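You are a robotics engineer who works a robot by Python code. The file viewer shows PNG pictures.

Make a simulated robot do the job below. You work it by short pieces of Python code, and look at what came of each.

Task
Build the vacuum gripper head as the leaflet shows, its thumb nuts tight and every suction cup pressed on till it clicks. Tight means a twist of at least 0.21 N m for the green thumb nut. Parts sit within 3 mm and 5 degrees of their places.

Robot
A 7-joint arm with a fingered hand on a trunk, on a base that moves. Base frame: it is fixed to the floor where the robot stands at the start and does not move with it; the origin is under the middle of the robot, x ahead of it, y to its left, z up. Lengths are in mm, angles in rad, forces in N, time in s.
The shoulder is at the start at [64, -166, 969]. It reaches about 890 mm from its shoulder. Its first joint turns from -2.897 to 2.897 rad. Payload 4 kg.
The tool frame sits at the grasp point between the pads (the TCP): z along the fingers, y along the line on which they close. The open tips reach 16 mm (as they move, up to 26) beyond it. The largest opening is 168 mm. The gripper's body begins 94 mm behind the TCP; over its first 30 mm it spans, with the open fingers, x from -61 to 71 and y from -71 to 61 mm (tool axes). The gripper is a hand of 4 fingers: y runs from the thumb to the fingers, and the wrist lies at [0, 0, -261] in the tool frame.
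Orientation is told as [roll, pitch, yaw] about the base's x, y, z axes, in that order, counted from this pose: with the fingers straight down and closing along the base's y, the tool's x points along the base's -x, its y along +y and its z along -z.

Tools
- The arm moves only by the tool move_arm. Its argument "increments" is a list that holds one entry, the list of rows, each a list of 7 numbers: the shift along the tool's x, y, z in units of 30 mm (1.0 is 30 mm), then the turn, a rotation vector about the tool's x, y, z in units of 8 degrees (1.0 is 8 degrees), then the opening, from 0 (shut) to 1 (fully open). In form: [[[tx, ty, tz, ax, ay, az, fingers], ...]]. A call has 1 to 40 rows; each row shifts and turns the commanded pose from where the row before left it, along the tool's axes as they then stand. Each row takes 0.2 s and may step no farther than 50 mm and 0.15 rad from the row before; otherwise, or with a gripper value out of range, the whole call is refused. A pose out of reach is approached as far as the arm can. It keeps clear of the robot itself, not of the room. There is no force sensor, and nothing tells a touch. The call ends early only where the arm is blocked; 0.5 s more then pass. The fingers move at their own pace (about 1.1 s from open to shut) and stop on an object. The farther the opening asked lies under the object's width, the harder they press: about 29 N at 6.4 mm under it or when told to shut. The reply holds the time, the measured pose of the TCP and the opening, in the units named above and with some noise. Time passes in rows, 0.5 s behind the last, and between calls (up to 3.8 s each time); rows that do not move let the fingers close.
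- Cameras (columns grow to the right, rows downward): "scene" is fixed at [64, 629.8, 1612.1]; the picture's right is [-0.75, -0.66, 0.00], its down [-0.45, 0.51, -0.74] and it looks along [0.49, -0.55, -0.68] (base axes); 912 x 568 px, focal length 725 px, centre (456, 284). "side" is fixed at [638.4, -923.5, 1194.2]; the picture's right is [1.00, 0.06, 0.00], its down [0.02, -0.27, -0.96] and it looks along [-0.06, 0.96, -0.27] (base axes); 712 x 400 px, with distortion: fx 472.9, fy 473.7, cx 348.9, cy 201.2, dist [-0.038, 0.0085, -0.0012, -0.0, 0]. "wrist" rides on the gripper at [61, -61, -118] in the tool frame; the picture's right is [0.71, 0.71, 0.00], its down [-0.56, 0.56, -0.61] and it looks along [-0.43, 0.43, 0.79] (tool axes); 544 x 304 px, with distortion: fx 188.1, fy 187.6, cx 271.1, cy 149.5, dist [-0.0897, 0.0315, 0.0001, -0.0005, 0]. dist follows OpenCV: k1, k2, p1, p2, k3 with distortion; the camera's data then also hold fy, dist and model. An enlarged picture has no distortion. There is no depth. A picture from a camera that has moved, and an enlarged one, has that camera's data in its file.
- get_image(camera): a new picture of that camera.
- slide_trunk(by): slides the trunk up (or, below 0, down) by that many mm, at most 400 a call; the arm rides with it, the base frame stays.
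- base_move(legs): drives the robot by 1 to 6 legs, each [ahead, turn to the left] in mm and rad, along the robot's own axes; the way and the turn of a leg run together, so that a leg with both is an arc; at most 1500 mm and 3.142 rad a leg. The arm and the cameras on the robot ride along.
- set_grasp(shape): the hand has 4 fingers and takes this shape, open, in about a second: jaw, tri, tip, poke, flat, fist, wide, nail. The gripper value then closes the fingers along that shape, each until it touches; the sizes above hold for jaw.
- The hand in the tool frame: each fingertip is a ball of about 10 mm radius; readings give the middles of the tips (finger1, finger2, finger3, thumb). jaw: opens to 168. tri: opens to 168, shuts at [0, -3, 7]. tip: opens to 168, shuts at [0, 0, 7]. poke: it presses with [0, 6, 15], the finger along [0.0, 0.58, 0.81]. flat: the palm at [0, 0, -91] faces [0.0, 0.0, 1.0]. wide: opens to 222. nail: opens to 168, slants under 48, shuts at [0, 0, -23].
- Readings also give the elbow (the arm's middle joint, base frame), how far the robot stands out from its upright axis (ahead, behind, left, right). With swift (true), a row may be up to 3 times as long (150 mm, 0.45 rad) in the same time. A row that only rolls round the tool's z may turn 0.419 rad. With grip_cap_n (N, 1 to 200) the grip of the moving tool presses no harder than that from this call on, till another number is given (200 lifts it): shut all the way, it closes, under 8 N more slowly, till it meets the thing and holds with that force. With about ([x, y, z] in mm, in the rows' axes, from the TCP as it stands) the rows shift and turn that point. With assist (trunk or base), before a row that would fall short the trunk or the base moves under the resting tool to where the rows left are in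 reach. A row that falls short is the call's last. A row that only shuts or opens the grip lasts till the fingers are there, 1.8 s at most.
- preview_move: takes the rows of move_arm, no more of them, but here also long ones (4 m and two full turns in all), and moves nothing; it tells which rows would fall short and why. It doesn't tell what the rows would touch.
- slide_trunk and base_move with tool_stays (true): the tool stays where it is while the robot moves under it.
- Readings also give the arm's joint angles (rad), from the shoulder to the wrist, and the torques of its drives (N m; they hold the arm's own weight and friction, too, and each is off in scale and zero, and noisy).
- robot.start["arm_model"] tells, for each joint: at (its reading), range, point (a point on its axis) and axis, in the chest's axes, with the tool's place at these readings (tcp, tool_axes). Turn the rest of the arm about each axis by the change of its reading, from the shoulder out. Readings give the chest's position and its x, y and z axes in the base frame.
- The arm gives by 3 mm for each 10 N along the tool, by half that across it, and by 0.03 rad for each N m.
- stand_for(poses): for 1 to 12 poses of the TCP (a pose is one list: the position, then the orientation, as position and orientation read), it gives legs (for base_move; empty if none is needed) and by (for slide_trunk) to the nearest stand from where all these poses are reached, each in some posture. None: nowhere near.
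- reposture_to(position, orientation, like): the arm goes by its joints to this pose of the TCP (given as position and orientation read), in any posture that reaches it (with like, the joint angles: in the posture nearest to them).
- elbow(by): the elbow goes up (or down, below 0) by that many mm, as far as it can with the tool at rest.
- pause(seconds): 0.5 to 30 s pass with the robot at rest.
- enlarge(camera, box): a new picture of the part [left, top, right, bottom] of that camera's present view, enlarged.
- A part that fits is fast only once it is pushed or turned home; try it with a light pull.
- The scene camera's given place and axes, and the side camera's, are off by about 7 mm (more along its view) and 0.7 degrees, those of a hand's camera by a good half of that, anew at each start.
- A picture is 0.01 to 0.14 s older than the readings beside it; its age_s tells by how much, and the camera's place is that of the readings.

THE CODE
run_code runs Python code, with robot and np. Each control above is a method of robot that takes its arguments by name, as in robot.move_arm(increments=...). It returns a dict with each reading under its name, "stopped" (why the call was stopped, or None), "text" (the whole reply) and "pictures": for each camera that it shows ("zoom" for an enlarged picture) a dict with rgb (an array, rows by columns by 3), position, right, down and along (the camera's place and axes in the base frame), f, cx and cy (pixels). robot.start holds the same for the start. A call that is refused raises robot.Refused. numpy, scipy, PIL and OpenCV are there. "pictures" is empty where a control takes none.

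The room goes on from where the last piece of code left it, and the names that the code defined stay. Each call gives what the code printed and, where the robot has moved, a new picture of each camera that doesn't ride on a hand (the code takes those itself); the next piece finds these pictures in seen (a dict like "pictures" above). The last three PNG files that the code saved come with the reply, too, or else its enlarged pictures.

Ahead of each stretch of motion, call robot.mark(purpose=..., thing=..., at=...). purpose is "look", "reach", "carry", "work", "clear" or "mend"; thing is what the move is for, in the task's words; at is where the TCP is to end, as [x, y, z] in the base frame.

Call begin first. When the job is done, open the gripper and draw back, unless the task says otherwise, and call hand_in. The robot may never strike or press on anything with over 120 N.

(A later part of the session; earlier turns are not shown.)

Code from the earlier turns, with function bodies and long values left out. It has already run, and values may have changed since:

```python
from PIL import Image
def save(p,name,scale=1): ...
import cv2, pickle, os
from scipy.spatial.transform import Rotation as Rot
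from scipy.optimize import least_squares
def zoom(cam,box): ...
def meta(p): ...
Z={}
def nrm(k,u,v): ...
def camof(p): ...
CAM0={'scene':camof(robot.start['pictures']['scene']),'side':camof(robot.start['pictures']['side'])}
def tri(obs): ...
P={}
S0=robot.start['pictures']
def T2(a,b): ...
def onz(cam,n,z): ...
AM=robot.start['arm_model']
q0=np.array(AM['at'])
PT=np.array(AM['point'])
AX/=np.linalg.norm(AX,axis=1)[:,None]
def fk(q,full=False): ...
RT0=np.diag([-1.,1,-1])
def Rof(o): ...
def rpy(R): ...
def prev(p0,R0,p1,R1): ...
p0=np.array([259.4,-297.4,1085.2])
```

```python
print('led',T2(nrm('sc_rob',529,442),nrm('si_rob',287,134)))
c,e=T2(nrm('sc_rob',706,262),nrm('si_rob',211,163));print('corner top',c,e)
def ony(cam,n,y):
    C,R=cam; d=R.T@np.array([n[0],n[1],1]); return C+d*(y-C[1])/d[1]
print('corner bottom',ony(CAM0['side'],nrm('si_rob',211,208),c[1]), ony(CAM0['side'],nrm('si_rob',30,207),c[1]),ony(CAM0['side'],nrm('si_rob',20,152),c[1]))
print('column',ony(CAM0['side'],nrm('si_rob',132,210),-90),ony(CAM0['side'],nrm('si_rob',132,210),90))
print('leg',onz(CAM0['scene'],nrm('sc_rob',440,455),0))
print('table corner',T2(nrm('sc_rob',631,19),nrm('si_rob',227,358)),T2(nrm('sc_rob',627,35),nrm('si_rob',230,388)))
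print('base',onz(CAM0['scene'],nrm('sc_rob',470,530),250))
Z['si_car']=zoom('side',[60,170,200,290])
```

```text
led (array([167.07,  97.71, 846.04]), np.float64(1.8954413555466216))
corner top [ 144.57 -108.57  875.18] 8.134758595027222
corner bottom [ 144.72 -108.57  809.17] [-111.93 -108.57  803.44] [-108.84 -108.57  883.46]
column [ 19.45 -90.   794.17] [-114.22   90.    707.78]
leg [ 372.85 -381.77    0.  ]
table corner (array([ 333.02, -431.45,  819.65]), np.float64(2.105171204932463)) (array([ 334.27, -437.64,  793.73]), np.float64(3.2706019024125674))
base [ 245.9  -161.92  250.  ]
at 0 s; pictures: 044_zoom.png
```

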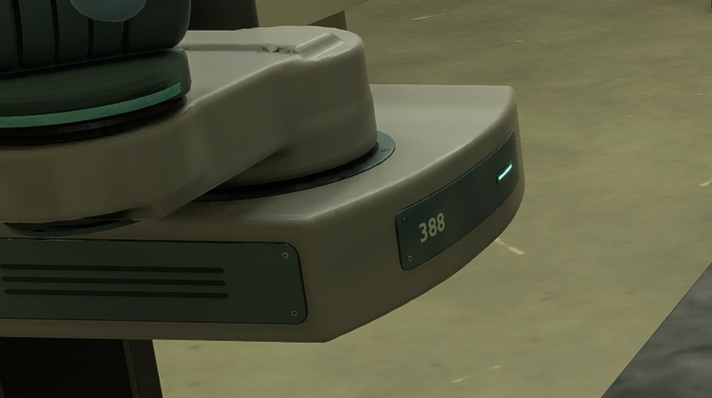

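```python
r=robot.get_image(camera='wrist');print(r.keys());print(r['text'])
for i in range(4):
    r=robot.get_image(camera='wrist');print(r['pictures']['wrist']['position'],r['pictures']['wrist']['along'],r.get('position'))
rows=[[1,0,0,0,0,1,0.5]]*10
print(robot.preview_move(increments=[rows])['text'])
p=p0.copy();R=RT0.copy()
for w in rows:
    p=p+R@np.array(w[:3])*30;R=R@Rot.from_rotvec(np.radians(8)*np.array(w[3:6])).as_matrix()
print(p+R@np.array([0,0,7]))
print(robot.preview_move(increments=[rows]).keys())
```

```text
dict_keys(['stopped', 'text', 'taken', 'pictures'])
taken
[ 199.2 -359.9 1203.3] [ 0.43  0.43 -0.79] None
[ 199.2 -359.9 1203.3] [ 0.43  0.43 -0.79] None
[ 199.2 -359.9 1203.3] [ 0.43  0.43 -0.79] None
[ 199.2 -359.9 1203.3] [ 0.43  0.43 -0.79] None
would fall short: row 5, 7, 8, 9, 10 (row 5: the arm would meet the robot's body; short by 25.0 mm and 0.122 rad; another posture of the arm reaches the last pose; with assist the robot looks for a place from which the rows are in reach)
fingertips at the last pose, as now bent (base frame): [[20.0, -44.0, 1078.0], [128.0, -119.0, 1078.0], [52.0, -227.0, 1078.0], [-56.0, -151.0, 1078.0]]
[  35.75 -134.91 1078.2 ]
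dict_keys(['stopped', 'text', 'would fall short', 'fingertips at the last pose, as now bent (base frame)', 'pictures'])
at 0 s; pictures: scene, side
```

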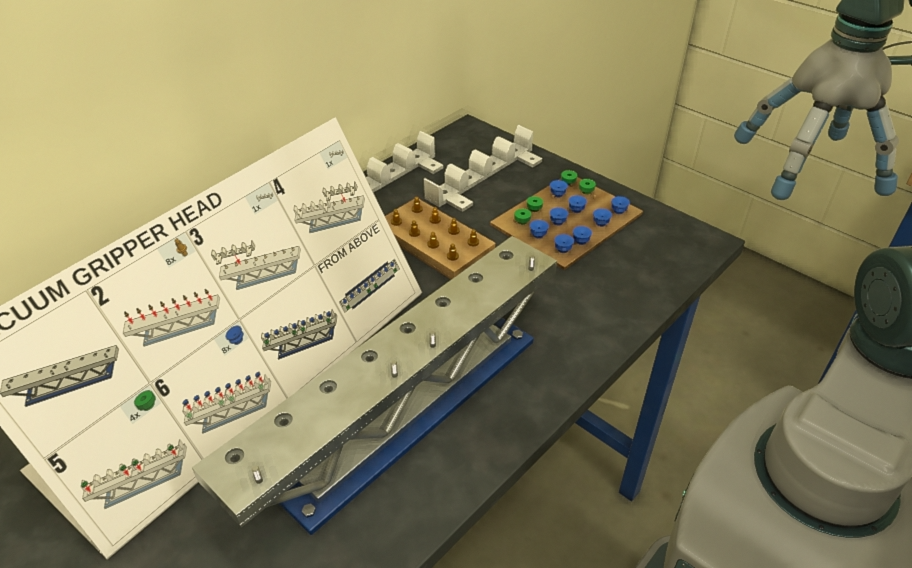

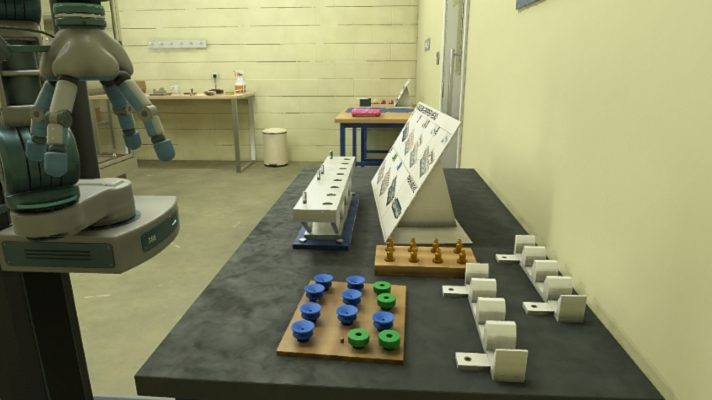

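```python
Z['wr0a']=zoom('wrist',[150,110,260,240])
Z['wr0b']=zoom('wrist',[240,170,340,230])
print(meta(Z['wr0a']))
LOG=[]
def rd(r,show=True):
    global LAST
    LAST=r;LOG.append({k:v for k,v in r.items() if k not in('pictures','text')})
    if show: print('t',r['clock'],'p',r['position'],'o',r['orientation'],'w',r['width'],'stop',r['stopped'],'\n  q',r['joint angles'],'tq',r['joint torques'],'\n  tips',r['fingertips'],'chest',r['chest position'])
    return r
robot.mark(purpose='reach',thing='brass stem',at=[419,-297,1135])
r=rd(robot.slide_trunk(by=50))
r=rd(robot.base_move(legs=[[160,0]]));print(r['text'])
```

```text
{'position': array([ 199.2, -359.9, 1203.3]), 'right': array([-0.71,  0.71,  0.  ]), 'down': array([0.56, 0.56, 0.61]), 'along': array([ 0.43,  0.43, -0.79]), 'f': 423.9, 'cx': 427.6, 'cy': 92.6, 'age_s': 0.098}
t 1.2 p [259.6, -297.7, 1133.8] o [0.001, 0.0, 0.001] w 167.7 stop None 
  q [1.545, -0.778, -0.298, 1.869, -0.56, 1.569, -1.775] tq [0.29, -0.47, -4.25, -6.2, -0.14, 0.06, 0.09] 
  tips [[92.6, -0.2, 7.1], [0.5, 93.2, 7.0], [-92.7, -0.1, 6.3], [0.3, -92.7, 6.8]] chest [0.2, -0.7, 1098.9]
t 2.6 p [419.9, -298.2, 1136.0] o [0.001, 0.0, 0.001] w 167.7 stop None 
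  q [1.545, -0.78, -0.298, 1.868, -0.56, 1.571, -1.775] tq [-0.3, -0.5, -4.4, -5.69, -0.14, -0.13, 0.06] 
  tips [[92.6, -0.2, 7.1], [0.5, 93.2, 7.0], [-92.7, -0.1, 6.3], [0.3, -92.7, 6.8]] chest [159.7, -0.0, 1097.9]
clock: 2.6
position: [419.9, -298.2, 1136.0]
orientation: [0.001, 0.0, 0.001]
width: 167.7
shape: jaw
fingertips: [[92.6, -0.2, 7.1], [0.5, 93.2, 7.0], [-92.7, -0.1, 6.3], [0.3, -92.7, 6.8]]
joint angles: [1.545, -0.78, -0.298, 1.868, -0.56, 1.571, -1.775]
joint torques: [-0.3, -0.5, -4.4, -5.69, -0.14, -0.13, 0.06]
elbow: [197.2, -134.6, 1363.4]
trunk travel left (down, up): [-583.0, 7.0]
robot x, y, heading: [160.1, -0.3, -0.003]
stands out: [364.0, 255.0, 267.0, 403.0]
chest position: [159.7, -0.0, 1097.9]
chest axes: [[1.0, 0.0, 0.0007], [0.0, 1.0, 0.0001], [-0.0007, -0.0001, 1.0]]
at 3 s; pictures: scene, side, 053_zoom.png, 054_zoom.png
```

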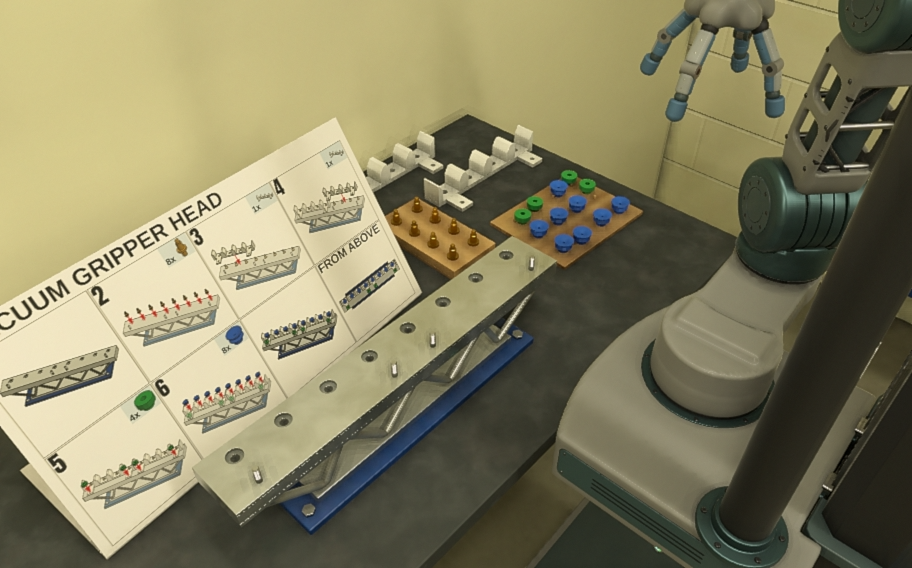

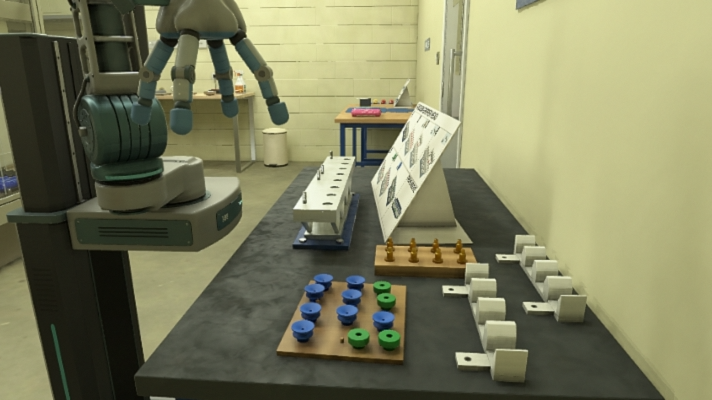

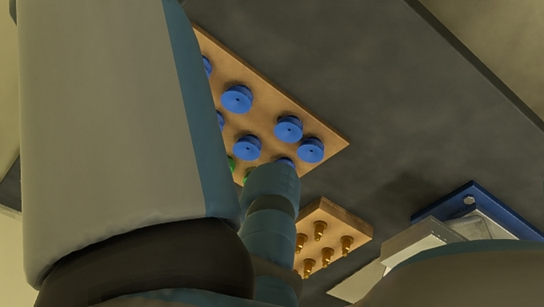

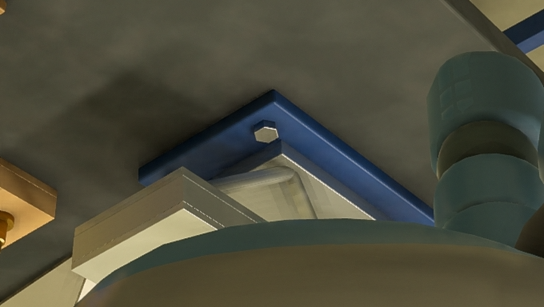

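```python
Z['sc_hand1']=zoom('scene',[625,0,800,130]);Z['si_hand1']=zoom('side',[120,20,300,145])
Z['wr1']=robot.get_image(camera='wrist')['pictures']['wrist']
def Rx(x): # state: X,Y,Z,yaw,pitch(about base y),width
    return Rot.from_euler('y',x[4]).as_matrix()@Rot.from_euler('z',x[3]).as_matrix()@RT0
CUR=np.array([419.8,-297.9,1135.2,0,0,168.])
def W(p=None,yaw=None,w=None,pitch=None,v=45,r=25,d=None):
    return dict(p=p,yaw=yaw,w=w,pitch=pitch,v=v,r=r,d=d)
def plan(wps,acc=14,start=None):
    xs=[np.array(CUR if start is None else start,float)];vs=[];rs=[0]
    for k in wps:
        x=xs[-1].copy()
        if k['p'] is not None: x[:3]=k['p']
        if k['d'] is not None: x[:3]+=k['d']
        if k['yaw'] is not None: x[3]=k['yaw']
        if k['pitch'] is not None: x[4]=k['pitch']
        if k['w'] is not None: x[5]=k['w']
        xs.append(x);vs.append(k['v']);rs.append(k['r'])
    def L(a,b): return max(np.linalg.norm(b[:3]-a[:3]),np.linalg.norm(b[3:5]-a[3:5])*330,1e-6)
    n=len(xs)-1;Ls=[L(xs[i],xs[i+1]) for i in range(n)]
    D=[xs[0]];V=[vs[0]];cur=xs[0]
    for i in range(n):
        if i<n-1:
            ra=min(rs[i+1],Ls[i]*(0.5 if i>0 else 0.9));rb=min(rs[i+1],Ls[i+1]*(0.5 if i<n-2 else 0.9))
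            a=xs[i+1]+(xs[i]-xs[i+1])*ra/Ls[i];b=xs[i+1]+(xs[i+2]-xs[i+1])*rb/Ls[i+1]
        else: a=xs[-1]
        m=max(2,int(L(cur,a)*2))
        for t in np.linspace(0,1,m+1)[1:]: D.append(cur+(a-cur)*t);V.append(vs[i])
        if i<n-1:
            for t in np.linspace(0,1,61)[1:]:
                D.append((1-t)**2*a+2*t*(1-t)*xs[i+1]+t*t*b);V.append(min(max(vs[i],vs[i+1]),max(8,np.sqrt(acc*1.3*max(min(ra,rb),1)))) )
            cur=b
    D=np.array(D);V=np.array(V,float)
    ds=np.array([L(D[i],D[i+1]) for i in range(len(D)-1)])
    V[0]=0;V[-1]=0
    for i in range(len(ds)): V[i+1]=min(V[i+1],np.sqrt(V[i]**2+2*acc*ds[i]))
    for i in range(len(ds))[::-1]: V[i]=min(V[i],np.sqrt(V[i+1]**2+2*acc*ds[i]))
    T=np.r_[0,np.cumsum(2*ds/np.maximum(V[:-1]+V[1:],1e-6))]
    N=max(1,int(np.ceil(T[-1])));ts=np.linspace(0,T[-1],N+1)[1:]
    return np.array([[np.interp(t,T,D[:,j]) for j in range(6)] for t in ts])
WMAX=168.
def torows(X,start=None):
    a=np.array(CUR if start is None else start,float);rows=[]
    for b in X:
        Ra=Rx(a);Rb=Rx(b)
        rows.append([float(v) for v in np.r_[Ra.T@(b[:3]-a[:3])/30,Rot.from_matrix(Ra.T@Rb).as_rotvec()/np.radians(8),np.clip(b[5]/WMAX,0,1)]]);a=b
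    return rows
def run(X,show=True,**kw):
    global CUR
    X=np.array(X)
    for s in range(0,len(X),40):
        part=X[s:s+40]
        r=robot.move_arm(increments=[torows(part)],**kw);CUR=part[-1].copy();rd(r,False);LOG[-1]['cmd']=CUR.copy()
        if r['stopped'] or 'short' in r['text']:
            print(r['text']);raise RuntimeError('stopped')
    if show: print('n',len(X),'cmd',CUR,'err',np.array(r['position'])-CUR[:3]);rd(r);LOG.pop()
    return r
def go(*wps,acc=14,**kw): return run(plan(wps,acc),**kw)
Y45=-np.pi/4
X=plan([W([671,-94,960],yaw=Y45,w=30,r=40),W([671,-94,905],v=20)])
print(len(X));print(robot.preview_move(increments=[torows(X)])['text'])
robot.mark(purpose='reach',thing='brass stem',at=[671,-94,905])
r=run(X);print(r['pictures'].keys())
Z['wr2']=robot.get_image(camera='wrist')['pictures']['wrist'];save(Z['wr2'],'w.png',2)
```

```text
14
every row is in reach
fingertips at the last pose, as now bent (base frame): [[606.0, -29.0, 898.0], [738.0, -29.0, 898.0], [737.0, -160.0, 898.0], [606.0, -160.0, 898.0]]
n 14 cmd [671.   -94.   905.    -0.79   0.    30.  ] err [ 1.3 -0.1 -0.8]
t 5.9 p [672.3, -94.1, 904.2] o [-0.003, 0.002, -0.787] w 29.7 stop None 
  q [0.232, -0.044, 0.154, 2.248, 0.003, 0.744, -0.974] tq [0.06, -0.14, -9.38, -4.39, -0.08, -0.02, 0.02] 
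  tips [[24.9, -0.3, 7.5], [0.5, 25.0, 7.3], [-25.0, 0.0, 6.5], [0.8, -24.0, 6.0]] chest [160.1, 0.1, 1098.2]
dict_keys([])
at 6 s; pictures: scene, side, w.png
```

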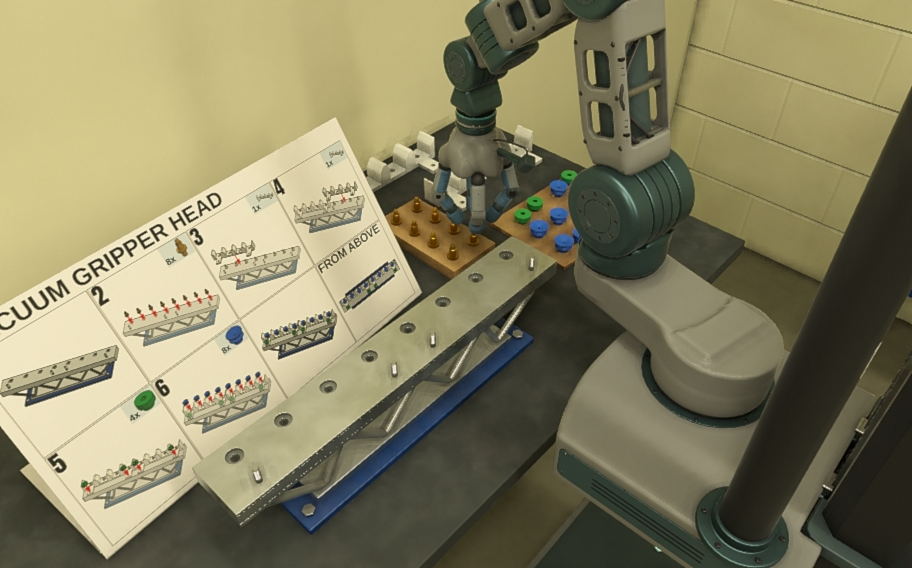

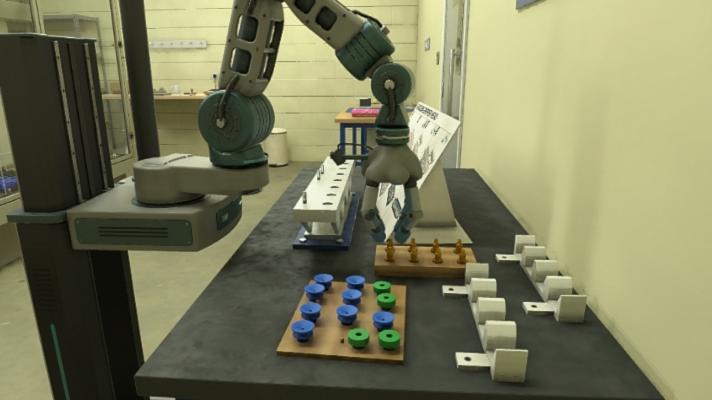

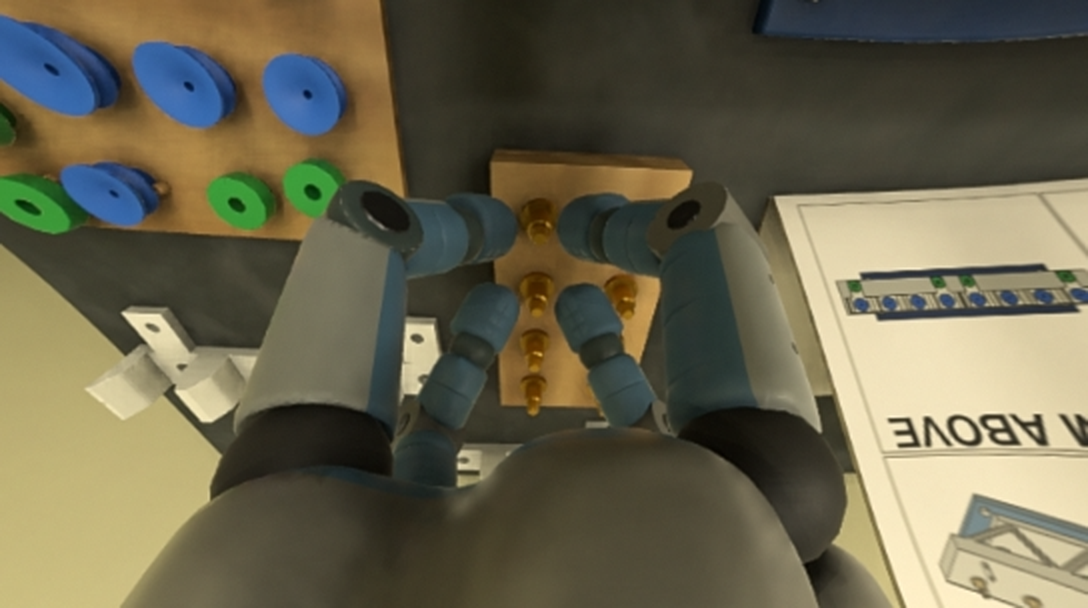

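```python
Z['wr2a']=zoom('wrist',[205,70,365,215])
Z['sc_hand2']=zoom('scene',[410,165,560,260])
Z['si_hand2']=zoom('side',[335,200,455,270])
```

```text
at 6 s; pictures: 065_zoom.png, 066_zoom.png, 067_zoom.png
```

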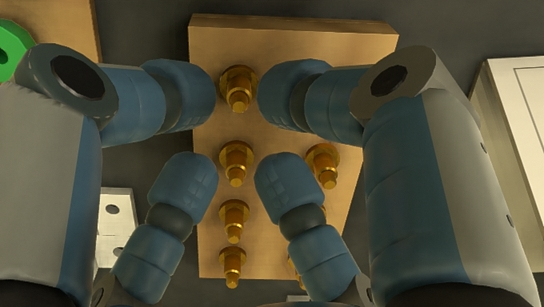

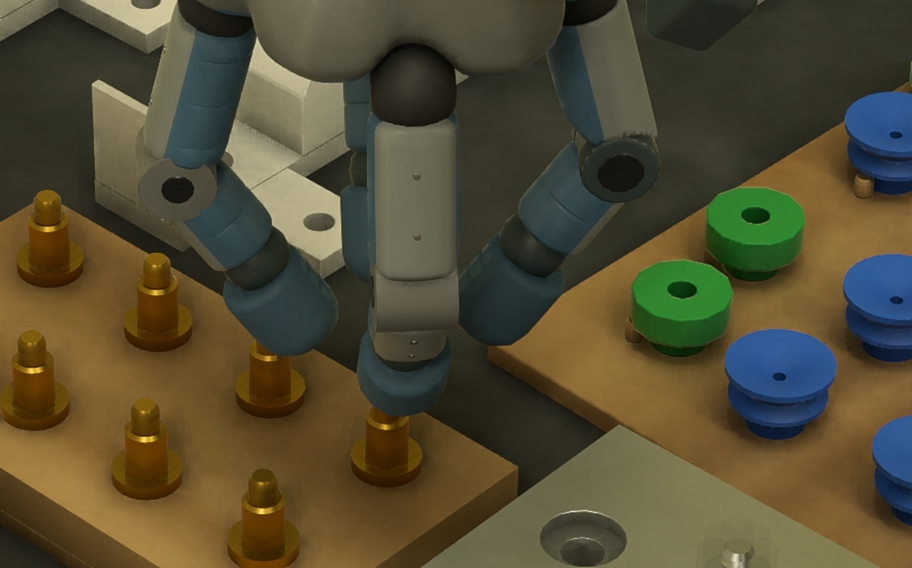

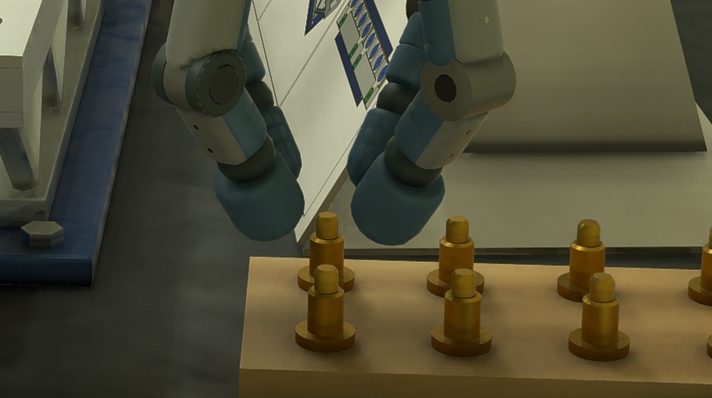

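```python
Z['wr2b']=zoom('wrist',[0,0,190,125])
Z['wr2c']=zoom('wrist',[40,130,240,240])
def tile(keys,name,cols=2,scale=1):
    ims=[Z[k]['rgb'] if isinstance(k,str) else k for k in keys]
    h=max(i.shape[0] for i in ims);w=max(i.shape[1] for i in ims)
    rows=(len(ims)+cols-1)//cols
    o=np.zeros((rows*h,cols*w,3),np.uint8)
    for n,i in enumerate(ims): o[n//cols*h:n//cols*h+i.shape[0],n%cols*w:n%cols*w+i.shape[1]]=i
    if scale!=1:o=cv2.resize(o,None,fx=scale,fy=scale,interpolation=cv2.INTER_CUBIC)
    Image.fromarray(o).save(name)
tile(['wr2b'],'a.png',1,2);tile(['wr2a'],'b.png',1,2);tile(['sc_hand1','si_hand1'],'c.png',1)
```

```text
at 6 s; pictures: a.png, b.png, c.png
```

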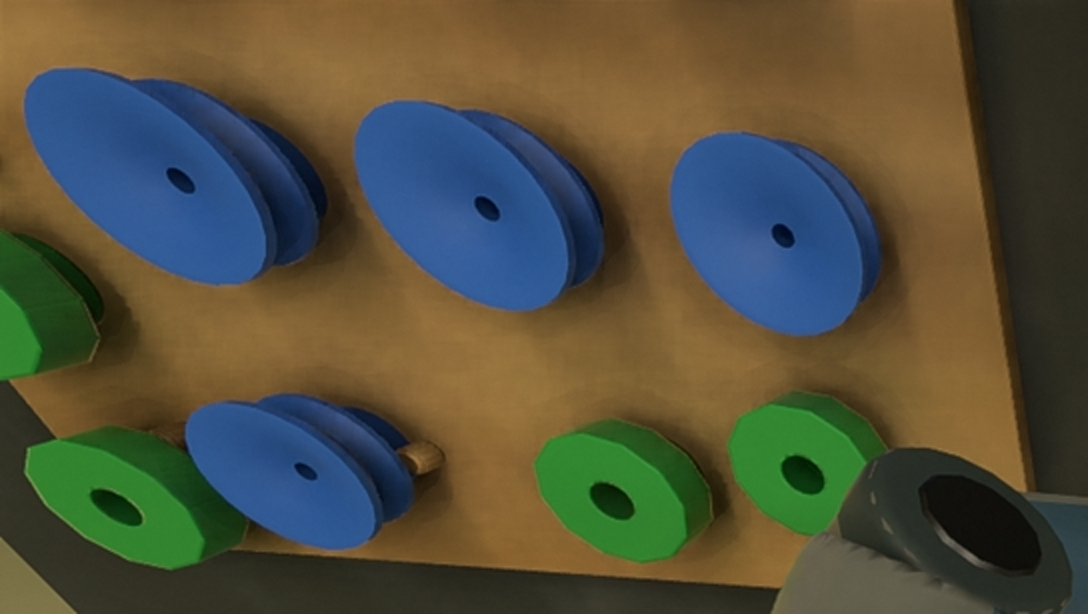

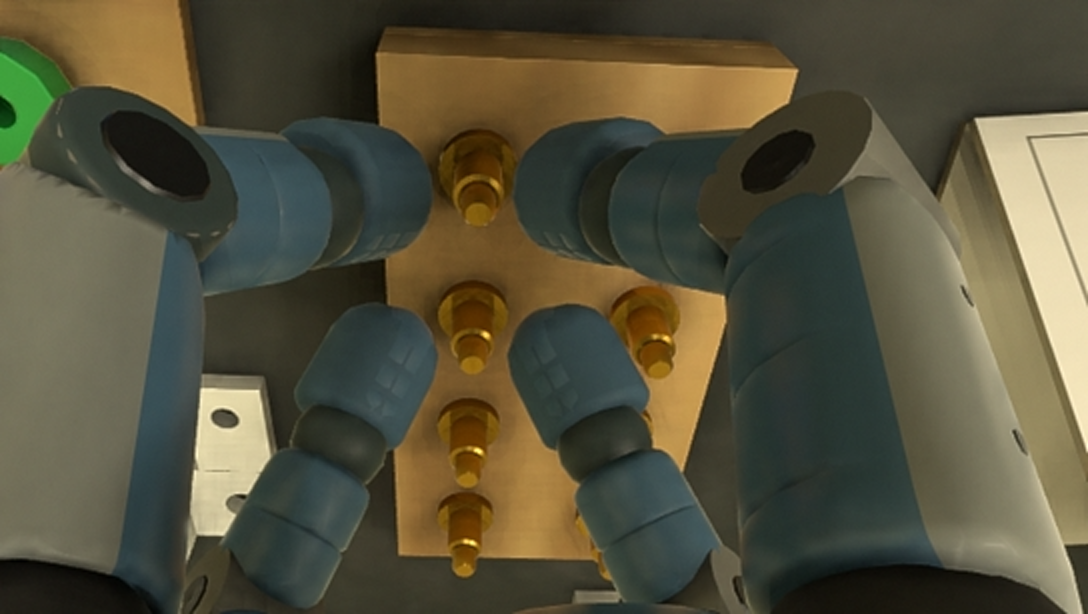

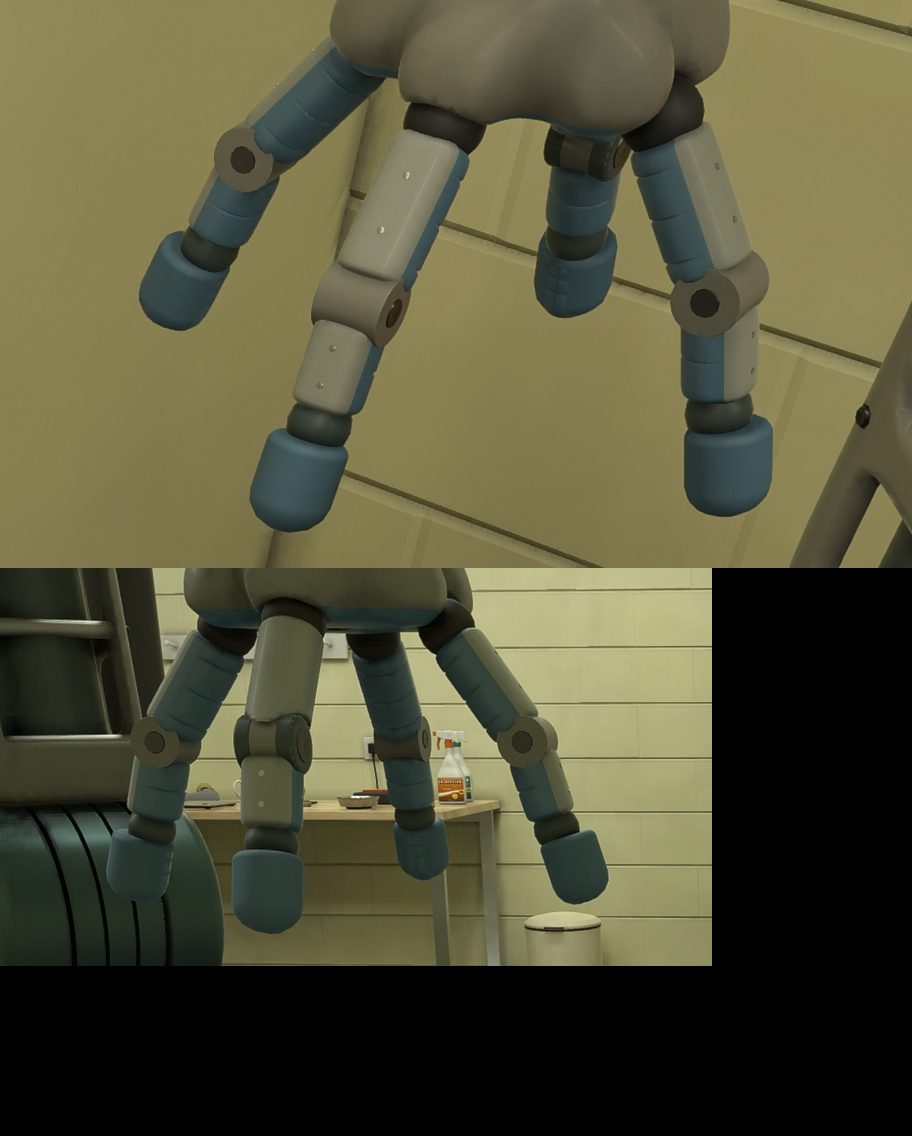

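```python
def undist(p,u,v):
    if 'dist' not in p or p.get('dist') is None: return nrm(p,u,v)
    K=np.array([[p['f'],0,p['cx']],[0,p['fy'],p['cy']],[0,0,1]])
    return cv2.undistortPoints(np.array([[[u,v]]],float),K,np.array(p['dist'],float))[0,0]
# nominal wrist mount
Cw,Rw=camof(Z['wr']);R0m=Rof([0.001,0,0.001])
print(R0m.T@(Cw-p0),Rw@R0m)
Cw,Rw=camof(Z['wr2']);R2m=Rof([-0.003,0.002,-0.787]);print(R2m.T@(Cw-np.array([672.3,-94.1,904.2])),Rw@R2m)
Cw,Rw=camof(Z['wr1']);print(R0m.T@(Cw-np.array([419.9,-298.2,1136.0])),Rw@R0m)
OBS=[] # cam, pose, feature, n, sigma(rad)
def ob(cam,pose,feat,key,u,v,s=1.0,sc=1):
    p=Z[key];OBS.append((cam,pose,feat,undist(p,u/sc,v/sc),s/p['f']))
for k,(a,b) in P.items():
    s=2 if k[:4] in('stem','stud') else 1
    OBS.append(('scene',None,k,a,s/3800));OBS.append(('side',None,k,b,s/2200))
for f,u,v in [('cup6',181,180),('cup5',487,208),('cup4',783,235),('nut2',117,507),('cup7',306,471),('nut1',612,500),('nut0',803,474)]: ob('wrist',2,f,'wr2b',u,v,1,2)
for f,u,v in [('stem0',480,212),('stem1',474,365),('stem2',468,480),('stem3',464,570),('stem5',659,369),('blockA',376,53),('blockB',798,69),('ear1a',225,418)]: ob('wrist',2,f,'wr2a',u,v,1,2)
for f,u,v in [('cup2',237,98),('cup1',289,129),('cup0',313,151),('cup5',247,148),('trayB',349,144)]: ob('wrist',0,f,'wr0a',u,v,0.8)
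ob('wrist',0,'bolt','wr0b',266,135);ob('wrist',0,'beamFR','wr0b',184,208,2);ob('wrist',0,'beamBR','wr0b',71,269,2)
D=lambda f,n,o:('disc',f,n,o)
for cam,pose,key,L,o in [('scene',0,'sc_hand0',[('f3','+y',482,253),('f1','+y',830,372),('f2','+x',616,380)],0),('side',0,'si_hand0',[('f3','-y',367,231),('f1','-y',124,232),('th','-x',190,241)],0),
  ('scene',1,'sc_hand1',[('f3','+y',243,159),('f1','+y',704,303),('f2','+x',395,314)],0),('side',1,'si_hand1',[('f1','-y',155,174),('f3','-y',522,173),('th','-x',303,178),('f2','-x',426,174)],0),
  ('wrist',0,'wr',[('th','+x',145.5,84.5),('f1','-y',387.5,86.5)],0),
  ('scene',2,'sc_hand2',[('f2','+x',177,189),('th','+x',621,172)],1),('side',2,'si_hand2',[('th','-x',223,82),('f3','-y',444,88)],1),('wrist',2,'wr2a',[('th','+x',78,76.5),('f1','-y',389,81)],1)]:
    for f,n,u,v in L: ob(cam,pose,D(f,n,o),key,u,v,1.5 if key!='wr' else 0.8)
for f,u,v in [('f1',140,333),('th',266,366),('f2',425,312),('f3',580,336)]: ob('side',1,('tip',f),'si_hand1',u,v,5)
POSES=[(np.array([259.6,-297.6,1085.0]),Rof([0.0005,0,0.0005])),(np.array([419.8,-298.0,1135.3]),Rof([0.0005,0,0.0005])),(np.array([671.7,-94.05,904.6]),Rof([-0.002,0.001,-0.7865]))]
```

```text
[  60.26  -62.32 -118.16] [[ 0.71  0.71  0.  ]
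 [-0.56  0.56 -0.61]
 [-0.43  0.43  0.79]]
[  60.73  -63.46 -118.19] [[ 0.71  0.71  0.  ]
 [-0.56  0.56 -0.61]
 [-0.44  0.43  0.79]]
[  60.56  -61.52 -117.96] [[ 0.71  0.71  0.  ]
 [-0.56  0.56 -0.61]
 [-0.44  0.43  0.79]]
at 6 s; pictures: none, as the robot has not moved
```

```python
WM0=(np.array([60.7,-61.5,-118.]),camof(Z['wr'])[1]@R0m)
DIRS={'f1':np.array([1.,0,0]),'f2':np.array([0,1.,0]),'f3':np.array([-1.,0,0]),'th':np.array([0,-1.,0]),'+x':np.array([1.,0,0]),'-x':np.array([-1.,0,0]),'+y':np.array([0,1.,0]),'-y':np.array([0,-1.,0])}
PTS={k:T2(a,b)[0]+np.array([8,2,-5]) for k,(a,b) in P.items()}
def adj(c,d): return (c[0]+d[:3],Rot.from_rotvec(d[3:]).as_matrix()@c[1])
def proj(cam,X):
    c=(np.atleast_2d(X)-cam[0])@cam[1].T;return np.squeeze(c[:,:2]/c[:,2:])
def wcam(pose,wm): return (pose[0]+pose[1]@wm[0],wm[1]@pose[1].T)
GROUPS=['stem','cup','nut','hole','stud','tray','block','ear','beam']
def bundle(verbose=True):
    global CAM,WM,PTS,POSEF,HP
    names=list(PTS);nP=len(POSES)
    x0=np.r_[np.zeros(18),np.zeros(6*nP),[75,-45,50,-37,11,12],np.concatenate([PTS[k] for k in names])]
    def unpack(x):
        cams={'scene':adj(CAM0['scene'],x[:6]),'side':adj(CAM0['side'],x[6:12])};wm=adj(WM0,x[12:18])
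        poses=[adj(POSES[i],x[18+6*i:24+6*i]) for i in range(nP)];o=18+6*nP
        return cams,wm,poses,x[o:o+6],dict(zip(names,x[o+6:].reshape(-1,3)))
    def res(x,det=False):
        cams,wm,poses,h,pts=unpack(x);r=[]
        for cam,pi,f,n,s in OBS:
            c=wcam(poses[pi],wm) if cam=='wrist' else cams[cam]
            if isinstance(f,str): X=pts[f]
            else:
                if f[0]=='disc': t=DIRS[f[1]]*h[2*f[3]]+DIRS[f[2]]*(h[5] if f[1]=='th' else h[4])+np.array([0,0,h[2*f[3]+1]])
                else: t=DIRS[f[1]]*93.5+np.array([0,0,16.5])
                X=poses[pi][0]+poses[pi][1]@t
            r.append((proj(c,X)-n)/s)
        if det: return r
        r=list(np.concatenate(r))
        r+=list(x[:12]/np.array(([7]*3+[0.012]*3)*2))+list(x[12:18]/np.array([4]*3+[0.007]*3))
        r+=list(x[18:18+6*nP]/np.array(([0.6]*3+[0.002]*3)*nP))
        for g in GROUPS:
            z=np.array([pts[k][2] for k in names if k.startswith(g)]);r+=list((z-z.mean())/0.1)
        H=np.array([pts['hole%d'%i] for i in range(8)]);r+=list(np.diff(H[:,:2],2,axis=0).ravel()/0.1)
        return np.array(r)
    sol=least_squares(res,x0,loss='soft_l1',x_scale='jac',max_nfev=25)
    CAM,WM,POSEF,HP,PTS=unpack(sol.x)
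    if verbose:
        print('cost',sol.cost,len(sol.fun));print(sol.x[:18].reshape(3,6)*[1,1,1,57.3,57.3,57.3]);print(sol.x[18:18+6*nP].reshape(-1,6)*[1,1,1,1e3,1e3,1e3]);print(HP)
        for o,r in zip(OBS,res(sol.x,True)):
            if np.abs(r).max()>1.5: print(o[:3],r)
        for k in names: print(k,PTS[k],end='; ')
bundle()
```

```text
cost 34.45871538239136 368
[[ 0.97  0.65 -1.37 -0.    0.33  0.08]
 [ 4.44 -1.93 -0.68  0.16 -0.2  -0.28]
 [ 0.08  2.81 -0.53 -0.12 -0.37  0.37]]
[[-0.88 -0.7   0.25  0.13 -0.52  0.57]
 [-0.12 -1.01 -0.16  0.12  0.29  0.07]
 [-1.36 -0.96 -0.32  0.34  0.33 -0.14]]
[ 76.28 -49.27  58.45 -41.05  10.89  11.16]
('side', None, 'beamBR') [-1.81  0.61]
('wrist', 0, 'cup0') [-2.04 -0.42]
('side', 0, ('disc', 'th', '-x', 0)) [2.92 0.53]
('side', 1, ('disc', 'f2', '-x', 0)) [-0.07 -2.24]
stem0 [670.96 -93.66 866.06]; stem1 [716.01 -95.2  866.06]; stem2 [761.1  -96.94 866.06]; stem3 [805.93 -98.46 866.05]; stem4 [672.89 -43.87 866.06]; stem5 [717.69 -45.68 866.05]; stem6 [762.56 -46.75 866.05]; stem7 [807.68 -48.26 866.05]; cup0 [ 556.29 -192.61  842.16]; cup1 [ 546.   -231.61  842.15]; cup2 [ 548.14 -296.67  842.13]; cup3 [ 544.19 -348.48  842.13]; cup4 [ 611.11 -197.04  842.15]; cup5 [ 607.13 -248.93  842.15]; cup6 [ 603.22 -300.81  842.13]; cup7 [ 656.46 -317.5   842.11]; nut0 [ 655.71 -209.2   844.17]; nut1 [ 661.89 -253.1   844.13]; nut2 [ 663.91 -362.36  844.13]; nut3 [ 622.23 -360.82  844.15]; trayA [ 512.47 -377.42  825.52]; trayB [ 529.13 -159.38  825.56]; trayC [ 697.91 -171.89  825.53]; blockA [ 643.17 -118.15  839.95]; blockB [646.4  -18.66 839.97]; ear1a [ 774.14 -183.3   825.86]; ear1b [ 766.25 -384.19  825.86]; ear2b [ 897.28 -237.78  825.85]; beamFR [484.34 -59.38 927.76]; beamBR [567.8  -62.81 927.79]; beamFL [496.35 488.41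 927.81]; beamBL [580.37 487.52 927.79]; hole0 [547.5  -21.38 928.67]; hole1 [548.96  45.58 928.68]; hole2 [550.42 112.53 928.68]; hole3 [551.88 179.47 928.66]; hole4 [553.35 246.42 928.67]; hole5 [554.82 313.36 928.68]; hole6 [556.29 380.29 928.67]; hole7 [557.75 447.22 928.68]; stud0 [500.98 -19.93 951.77]; stud1 [505.09 181.33 951.76]; stud2 [507.24 247.88 951.76]; stud3 [512.02 448.25 951.77]; bolt [488.53  18.83 836.15];
at 6 s; pictures: none, as the robot has not moved
```

```python
import inspect
_ls=least_squares
def least_squares(f,x0,**k):
    k.pop('max_nfev',None);k['loss']='linear';k['method']='lm';return _ls(f,x0,**k)
bundle()
def camfor(name,pose=None): return wcam(pose,WM) if name=='wrist' else CAM[name]
def pix(p,cam,X):
    n=np.atleast_2d(proj(cam,X));return np.squeeze(np.c_[n[:,0]*p['f']+p['cx'],n[:,1]*p['f']+p['cy']])
def circ(c,r,n=48,R=np.eye(3)):
    a=np.linspace(0,2*np.pi,n+1);return np.array(c)+(np.c_[np.cos(a),np.sin(a),0*a]*r)@R.T
def rawpix(name,cam,X):
    p=S0[name];n=proj(cam,np.array(X,float))
    if 'dist' in p:
        k=p['dist'];r2=n@n;m=n*(1+k[0]*r2+k[1]*r2*r2)
        return np.array([m[0]*p['f']+p['cx'],m[1]*p['fy']+p['cy']])
    return n*p['f']+[p['cx'],p['cy']]
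def zat(name,X,pose=None,k=6):
    cam=camfor(name,pose);u,v=rawpix(name,cam,X);h,w=S0[name]['rgb'].shape[:2]
    bw,bh=w/k,h/k;l=np.clip(u-bw/2,0,w-bw);t=np.clip(v-bh/2,0,h-bh)
    p=zoom(name,[l,t,np.ceil(l+bw),np.ceil(t+bh)]);p['cam']=cam;p['name']=name;return p
def patch(p,X,curves=(),half=30,size=500,cam=None,dots=True):
    cam=cam or p['cam'];c=pix(p,cam,X);s=p['f']/((np.array(X)-cam[0])@cam[1][2]);sc=size/(2*half*s)
    M=np.array([[sc,0,size/2-sc*(c[0]-0.5)-0.5],[0,sc,size/2-sc*(c[1]-0.5)-0.5]])
    im=cv2.warpAffine(p['rgb'],M,(size,size),flags=cv2.INTER_CUBIC)
    im=(255*(im/255.)**0.75).astype(np.uint8)
    for i,cv in enumerate(curves):
        q=(np.atleast_2d(pix(p,cam,cv))-c)*sc+size/2-0.5
        for a in q: cv2.circle(im,tuple(np.round(a*16).astype(int)),16,[(255,0,0),(0,255,255),(255,0,255),(255,255,0)][i%4],-1,cv2.LINE_AA,4)
    return im
def stemc(top,R=np.eye(3)):
    t=np.array(top,float);z=R[:,2]
    return [circ(t,2.5,16,R),circ(t-9*z,6,24,R),circ(t-22*z,10,32,R),circ(t-26*z,10,32,R)]
a=zat('side',PTS['stem1']);b=zat('scene',PTS['stem5']);c=zat('scene',PTS['hole3']);d=zat('scene',PTS['hole7'])
hc=lambda h:[circ(h,10.5,32),circ(h-[0,0,4],10.5,32),circ(h-[0,0,6],5,24)]
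tile([patch(a,PTS['stem1']-[0,0,13],stemc(PTS['stem1']),22),patch(b,PTS['stem5']-[0,0,13],stemc(PTS['stem5']),22),patch(c,PTS['hole3'],hc(PTS['hole3']),16),patch(d,PTS['hole7'],hc(PTS['hole7']),16)],'a.png')
```

```text
cost 32.65953215152136 368
[[ 2.7   4.23 -2.44 -0.13  0.23  0.  ]
 [ 3.82 -0.28  0.57  0.18 -0.31 -0.21]
 [ 0.16  2.78 -1.31 -0.03 -0.35  0.37]]
[[-0.23  0.08  0.04 -0.17 -0.94  0.81]
 [ 0.58 -0.18 -0.08 -0.75  0.17 -0.35]
 [-0.4   0.07  0.05 -0.16  0.56 -1.2 ]]
[ 76.34 -49.72  58.39 -41.75  10.71  10.95]
('wrist', 0, 'cup0') [-1.72 -0.32]
('side', 0, ('disc', 'th', '-x', 0)) [2.06 0.98]
('side', 1, ('disc', 'f2', '-x', 0)) [-0.29 -1.89]
stem0 [672.05 -92.65 867.41]; stem1 [717.11 -94.25 867.41]; stem2 [762.21 -96.07 867.41]; stem3 [807.03 -97.66 867.4 ]; stem4 [674.04 -42.74 867.41]; stem5 [718.84 -44.73 867.4 ]; stem6 [763.71 -45.84 867.41]; stem7 [808.83 -47.46 867.4 ]; cup0 [ 557.29 -191.35  843.44]; cup1 [ 547.01 -230.5   843.43]; cup2 [ 549.07 -295.67  843.42]; cup3 [ 545.05 -347.43  843.42]; cup4 [ 612.13 -196.    843.44]; cup5 [ 608.09 -247.94  843.44]; cup6 [ 604.1  -299.83  843.43]; cup7 [ 657.31 -316.61  843.42]; nut0 [ 656.68 -208.2   845.6 ]; nut1 [ 662.81 -252.14  845.57]; nut2 [ 664.67 -361.46  845.59]; nut3 [ 623.01 -359.92  845.6 ]; trayA [ 513.33 -376.34  826.79]; trayB [ 530.26 -158.14  826.81]; trayC [ 699.03 -171.04  826.81]; blockA [ 644.31 -117.13  841.15]; blockB [647.68 -17.57 841.16]; ear1a [ 775.07 -182.5   827.57]; ear1b [ 766.88 -383.51  827.6 ]; ear2b [ 898.08 -237.23  827.6 ]; beamFR [485.57 -57.91 928.6 ]; beamBR [569.13 -61.62 928.64]; beamFL [498.13 490.04 928.64]; beamBL [582.17 488.93 928.62]; hole0 [548.73 -19.95 929.49]; hole1 [550.29  47.05 929.5 ]; hole2 [551.84 114.04 929.5 ]; hole3 [553.38 181.01 929.47]; hole4 [554.92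 247.97 929.48]; hole5 [556.46 314.92 929.49]; hole6 [557.99 381.84 929.48]; hole7 [559.5  448.75 929.49]; stud0 [502.25 -18.49 952.48]; stud1 [506.62 182.98 952.48]; stud2 [508.8  249.57 952.48]; stud3 [513.78 449.89 952.48]; bolt [489.92  20.24 836.99];
at 6 s; pictures: a.png
```

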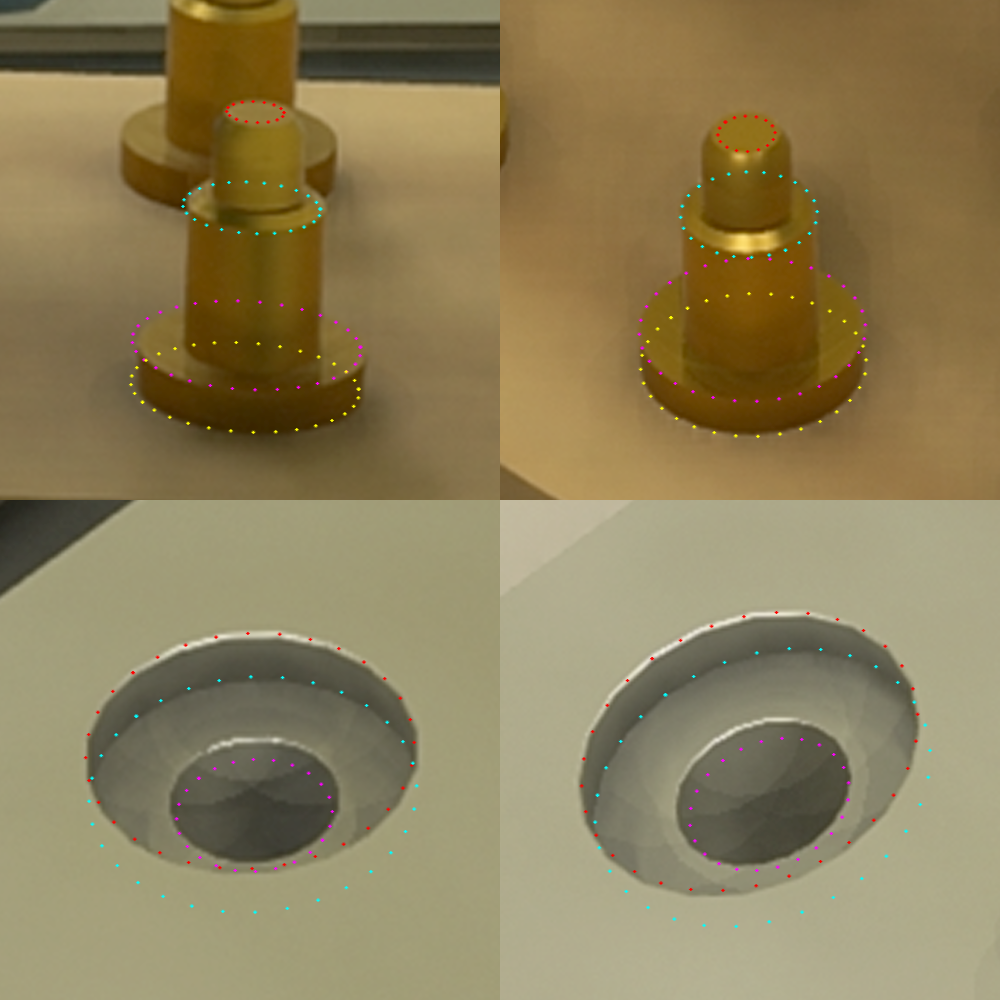

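```python
def grip(w,n=1,**kw):
    x=CUR.copy();x[5]=w;return run([x]*n,**kw)
def posenow(): return (CUR[:3].copy(),Rx(CUR))
robot.mark(purpose='reach',thing='brass stem',at=[671.8,-92.7,863.5])
go(W([671.8,-92.7,880],w=24,v=20,r=8),W([671.8,-92.7,863.5],v=10))
grip(0,grip_cap_n=12)
def views(X,curves=(),half=35,cams=('side','scene','wrist'),name='a.png',kw=4,size=480):
    out=[];global VZ;VZ={}
    for c in cams:
        p=zat(c,X,posenow(),k=kw if c=='wrist' else 6);VZ[c]=p
        out.append(patch(p,X,curves,half,size))
    tile(out,name,len(out))
views(PTS['stem0']-[0,0,13],stemc(PTS['stem0']))
```

```text
n 5 cmd [671.8  -92.7  863.5   -0.79   0.    24.  ] err [ 0.1  0.2 -0.1]
t 7.2 p [671.9, -92.5, 863.4] o [-0.003, 0.002, -0.787] w 24.4 stop None 
  q [0.23, -0.047, 0.274, 2.274, 0.003, 0.597, -0.97] tq [0.19, -0.04, -9.86, -3.84, -0.02, -0.06, 0.03] 
  tips [[21.5, 0.4, 5.5], [-0.3, 20.7, 5.3], [-20.2, 0.5, 7.3], [0.3, -20.7, 7.1]] chest [160.1, 0.1, 1098.2]
n 1 cmd [671.8  -92.7  863.5   -0.79   0.     0.  ] err [0.1 0.  0. ]
t 8.3 p [671.9, -92.7, 863.5] o [-0.003, 0.0, -0.787] w 8.3 stop None 
  q [0.232, -0.045, 0.272, 2.274, 0.003, 0.597, -0.97] tq [-0.27, -0.06, -9.78, -4.06, -0.09, -0.05, 0.03] 
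  tips [[13.5, 0.1, 5.9], [-0.5, 14.5, 5.2], [-13.0, -0.4, 7.0], [0.1, -11.9, 5.9]] chest [160.2, 0.1, 1098.2]
at 8 s; pictures: scene, side, a.png
```

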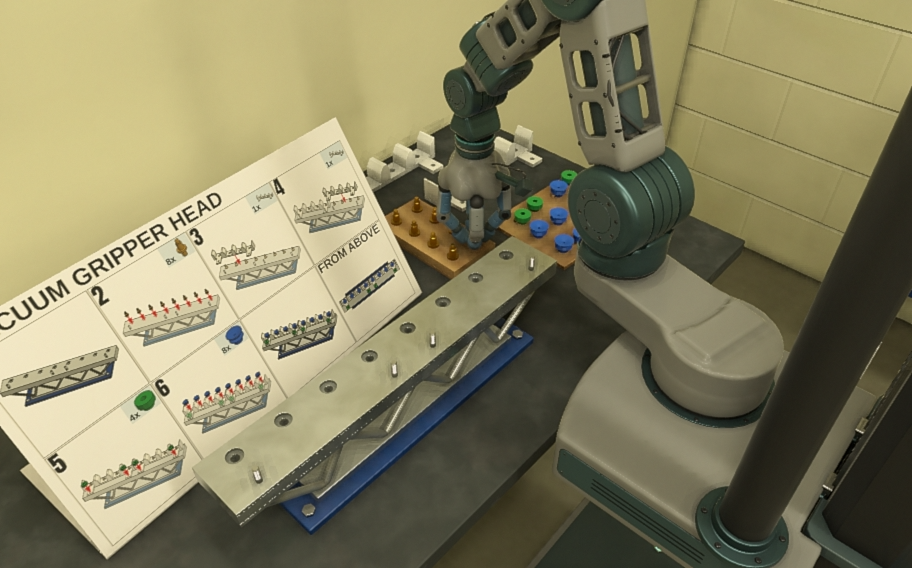

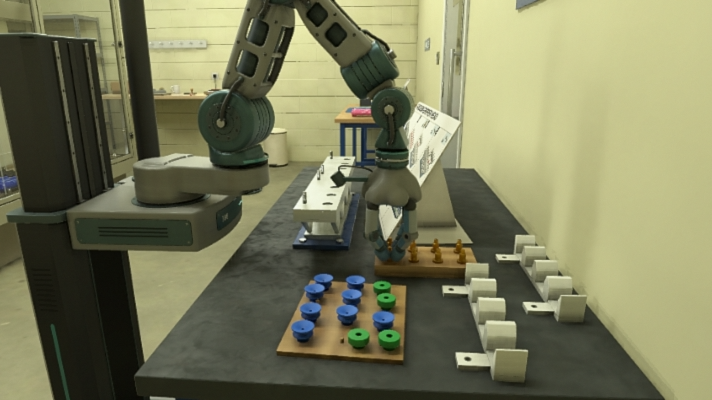

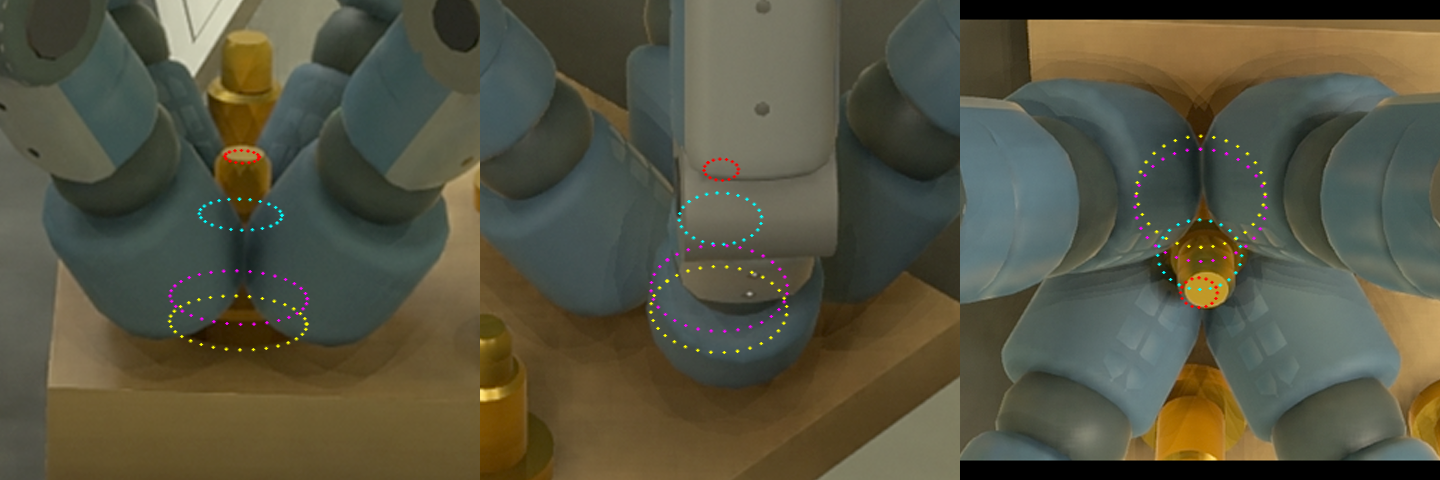

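```python
h=PTS['hole7']
X=plan([W(d=[0,0,45],v=22,r=15),W([625,-50,1000],r=50),W([h[0],h[1],1000],yaw=np.radians(22),r=25),W([h[0],h[1],978],v=15)])
print(robot.preview_move(increments=[torows(X)])['text'])
robot.mark(purpose='carry',thing='brass stem',at=[h[0],h[1],978])
run(X)
def stemfull(top,R=np.eye(3),L=14):
    t=np.array(top,float);z=R[:,2]
    return [circ(t,2.5,16,R),circ(t-26*z,10,32,R),circ(t-(26+L)*z,4,24,R)]
top=CUR[:3]+[0,0,3.9]
views(top-[0,0,28],stemfull(top)+[circ(h,10.6,32)])
```

```text
every row is in reach
fingertips at the last pose, as now bent (base frame): [[548.0, 443.0, 972.0], [555.0, 461.0, 972.0], [573.0, 453.0, 971.0], [565.0, 437.0, 972.0]]
n 22 cmd [559.5  448.75 978.     0.38   0.     0.  ] err [0.5  0.95 0.6 ]
t 13.2 p [560.0, 449.7, 978.6] o [0.002, -0.002, 0.385] w 8.7 stop None 
  q [-0.635, -0.403, 0.386, 1.627, -0.002, 1.127, -0.916] tq [0.44, -0.3, -13.65, -5.69, 0.05, -0.07, 0.05] 
  tips [[13.0, 0.0, 6.0], [-0.5, 14.5, 5.2], [-12.1, 0.1, 6.0], [0.1, -11.9, 5.9]] chest [160.0, 0.4, 1098.2]
at 13 s; pictures: scene, side, a.png
```

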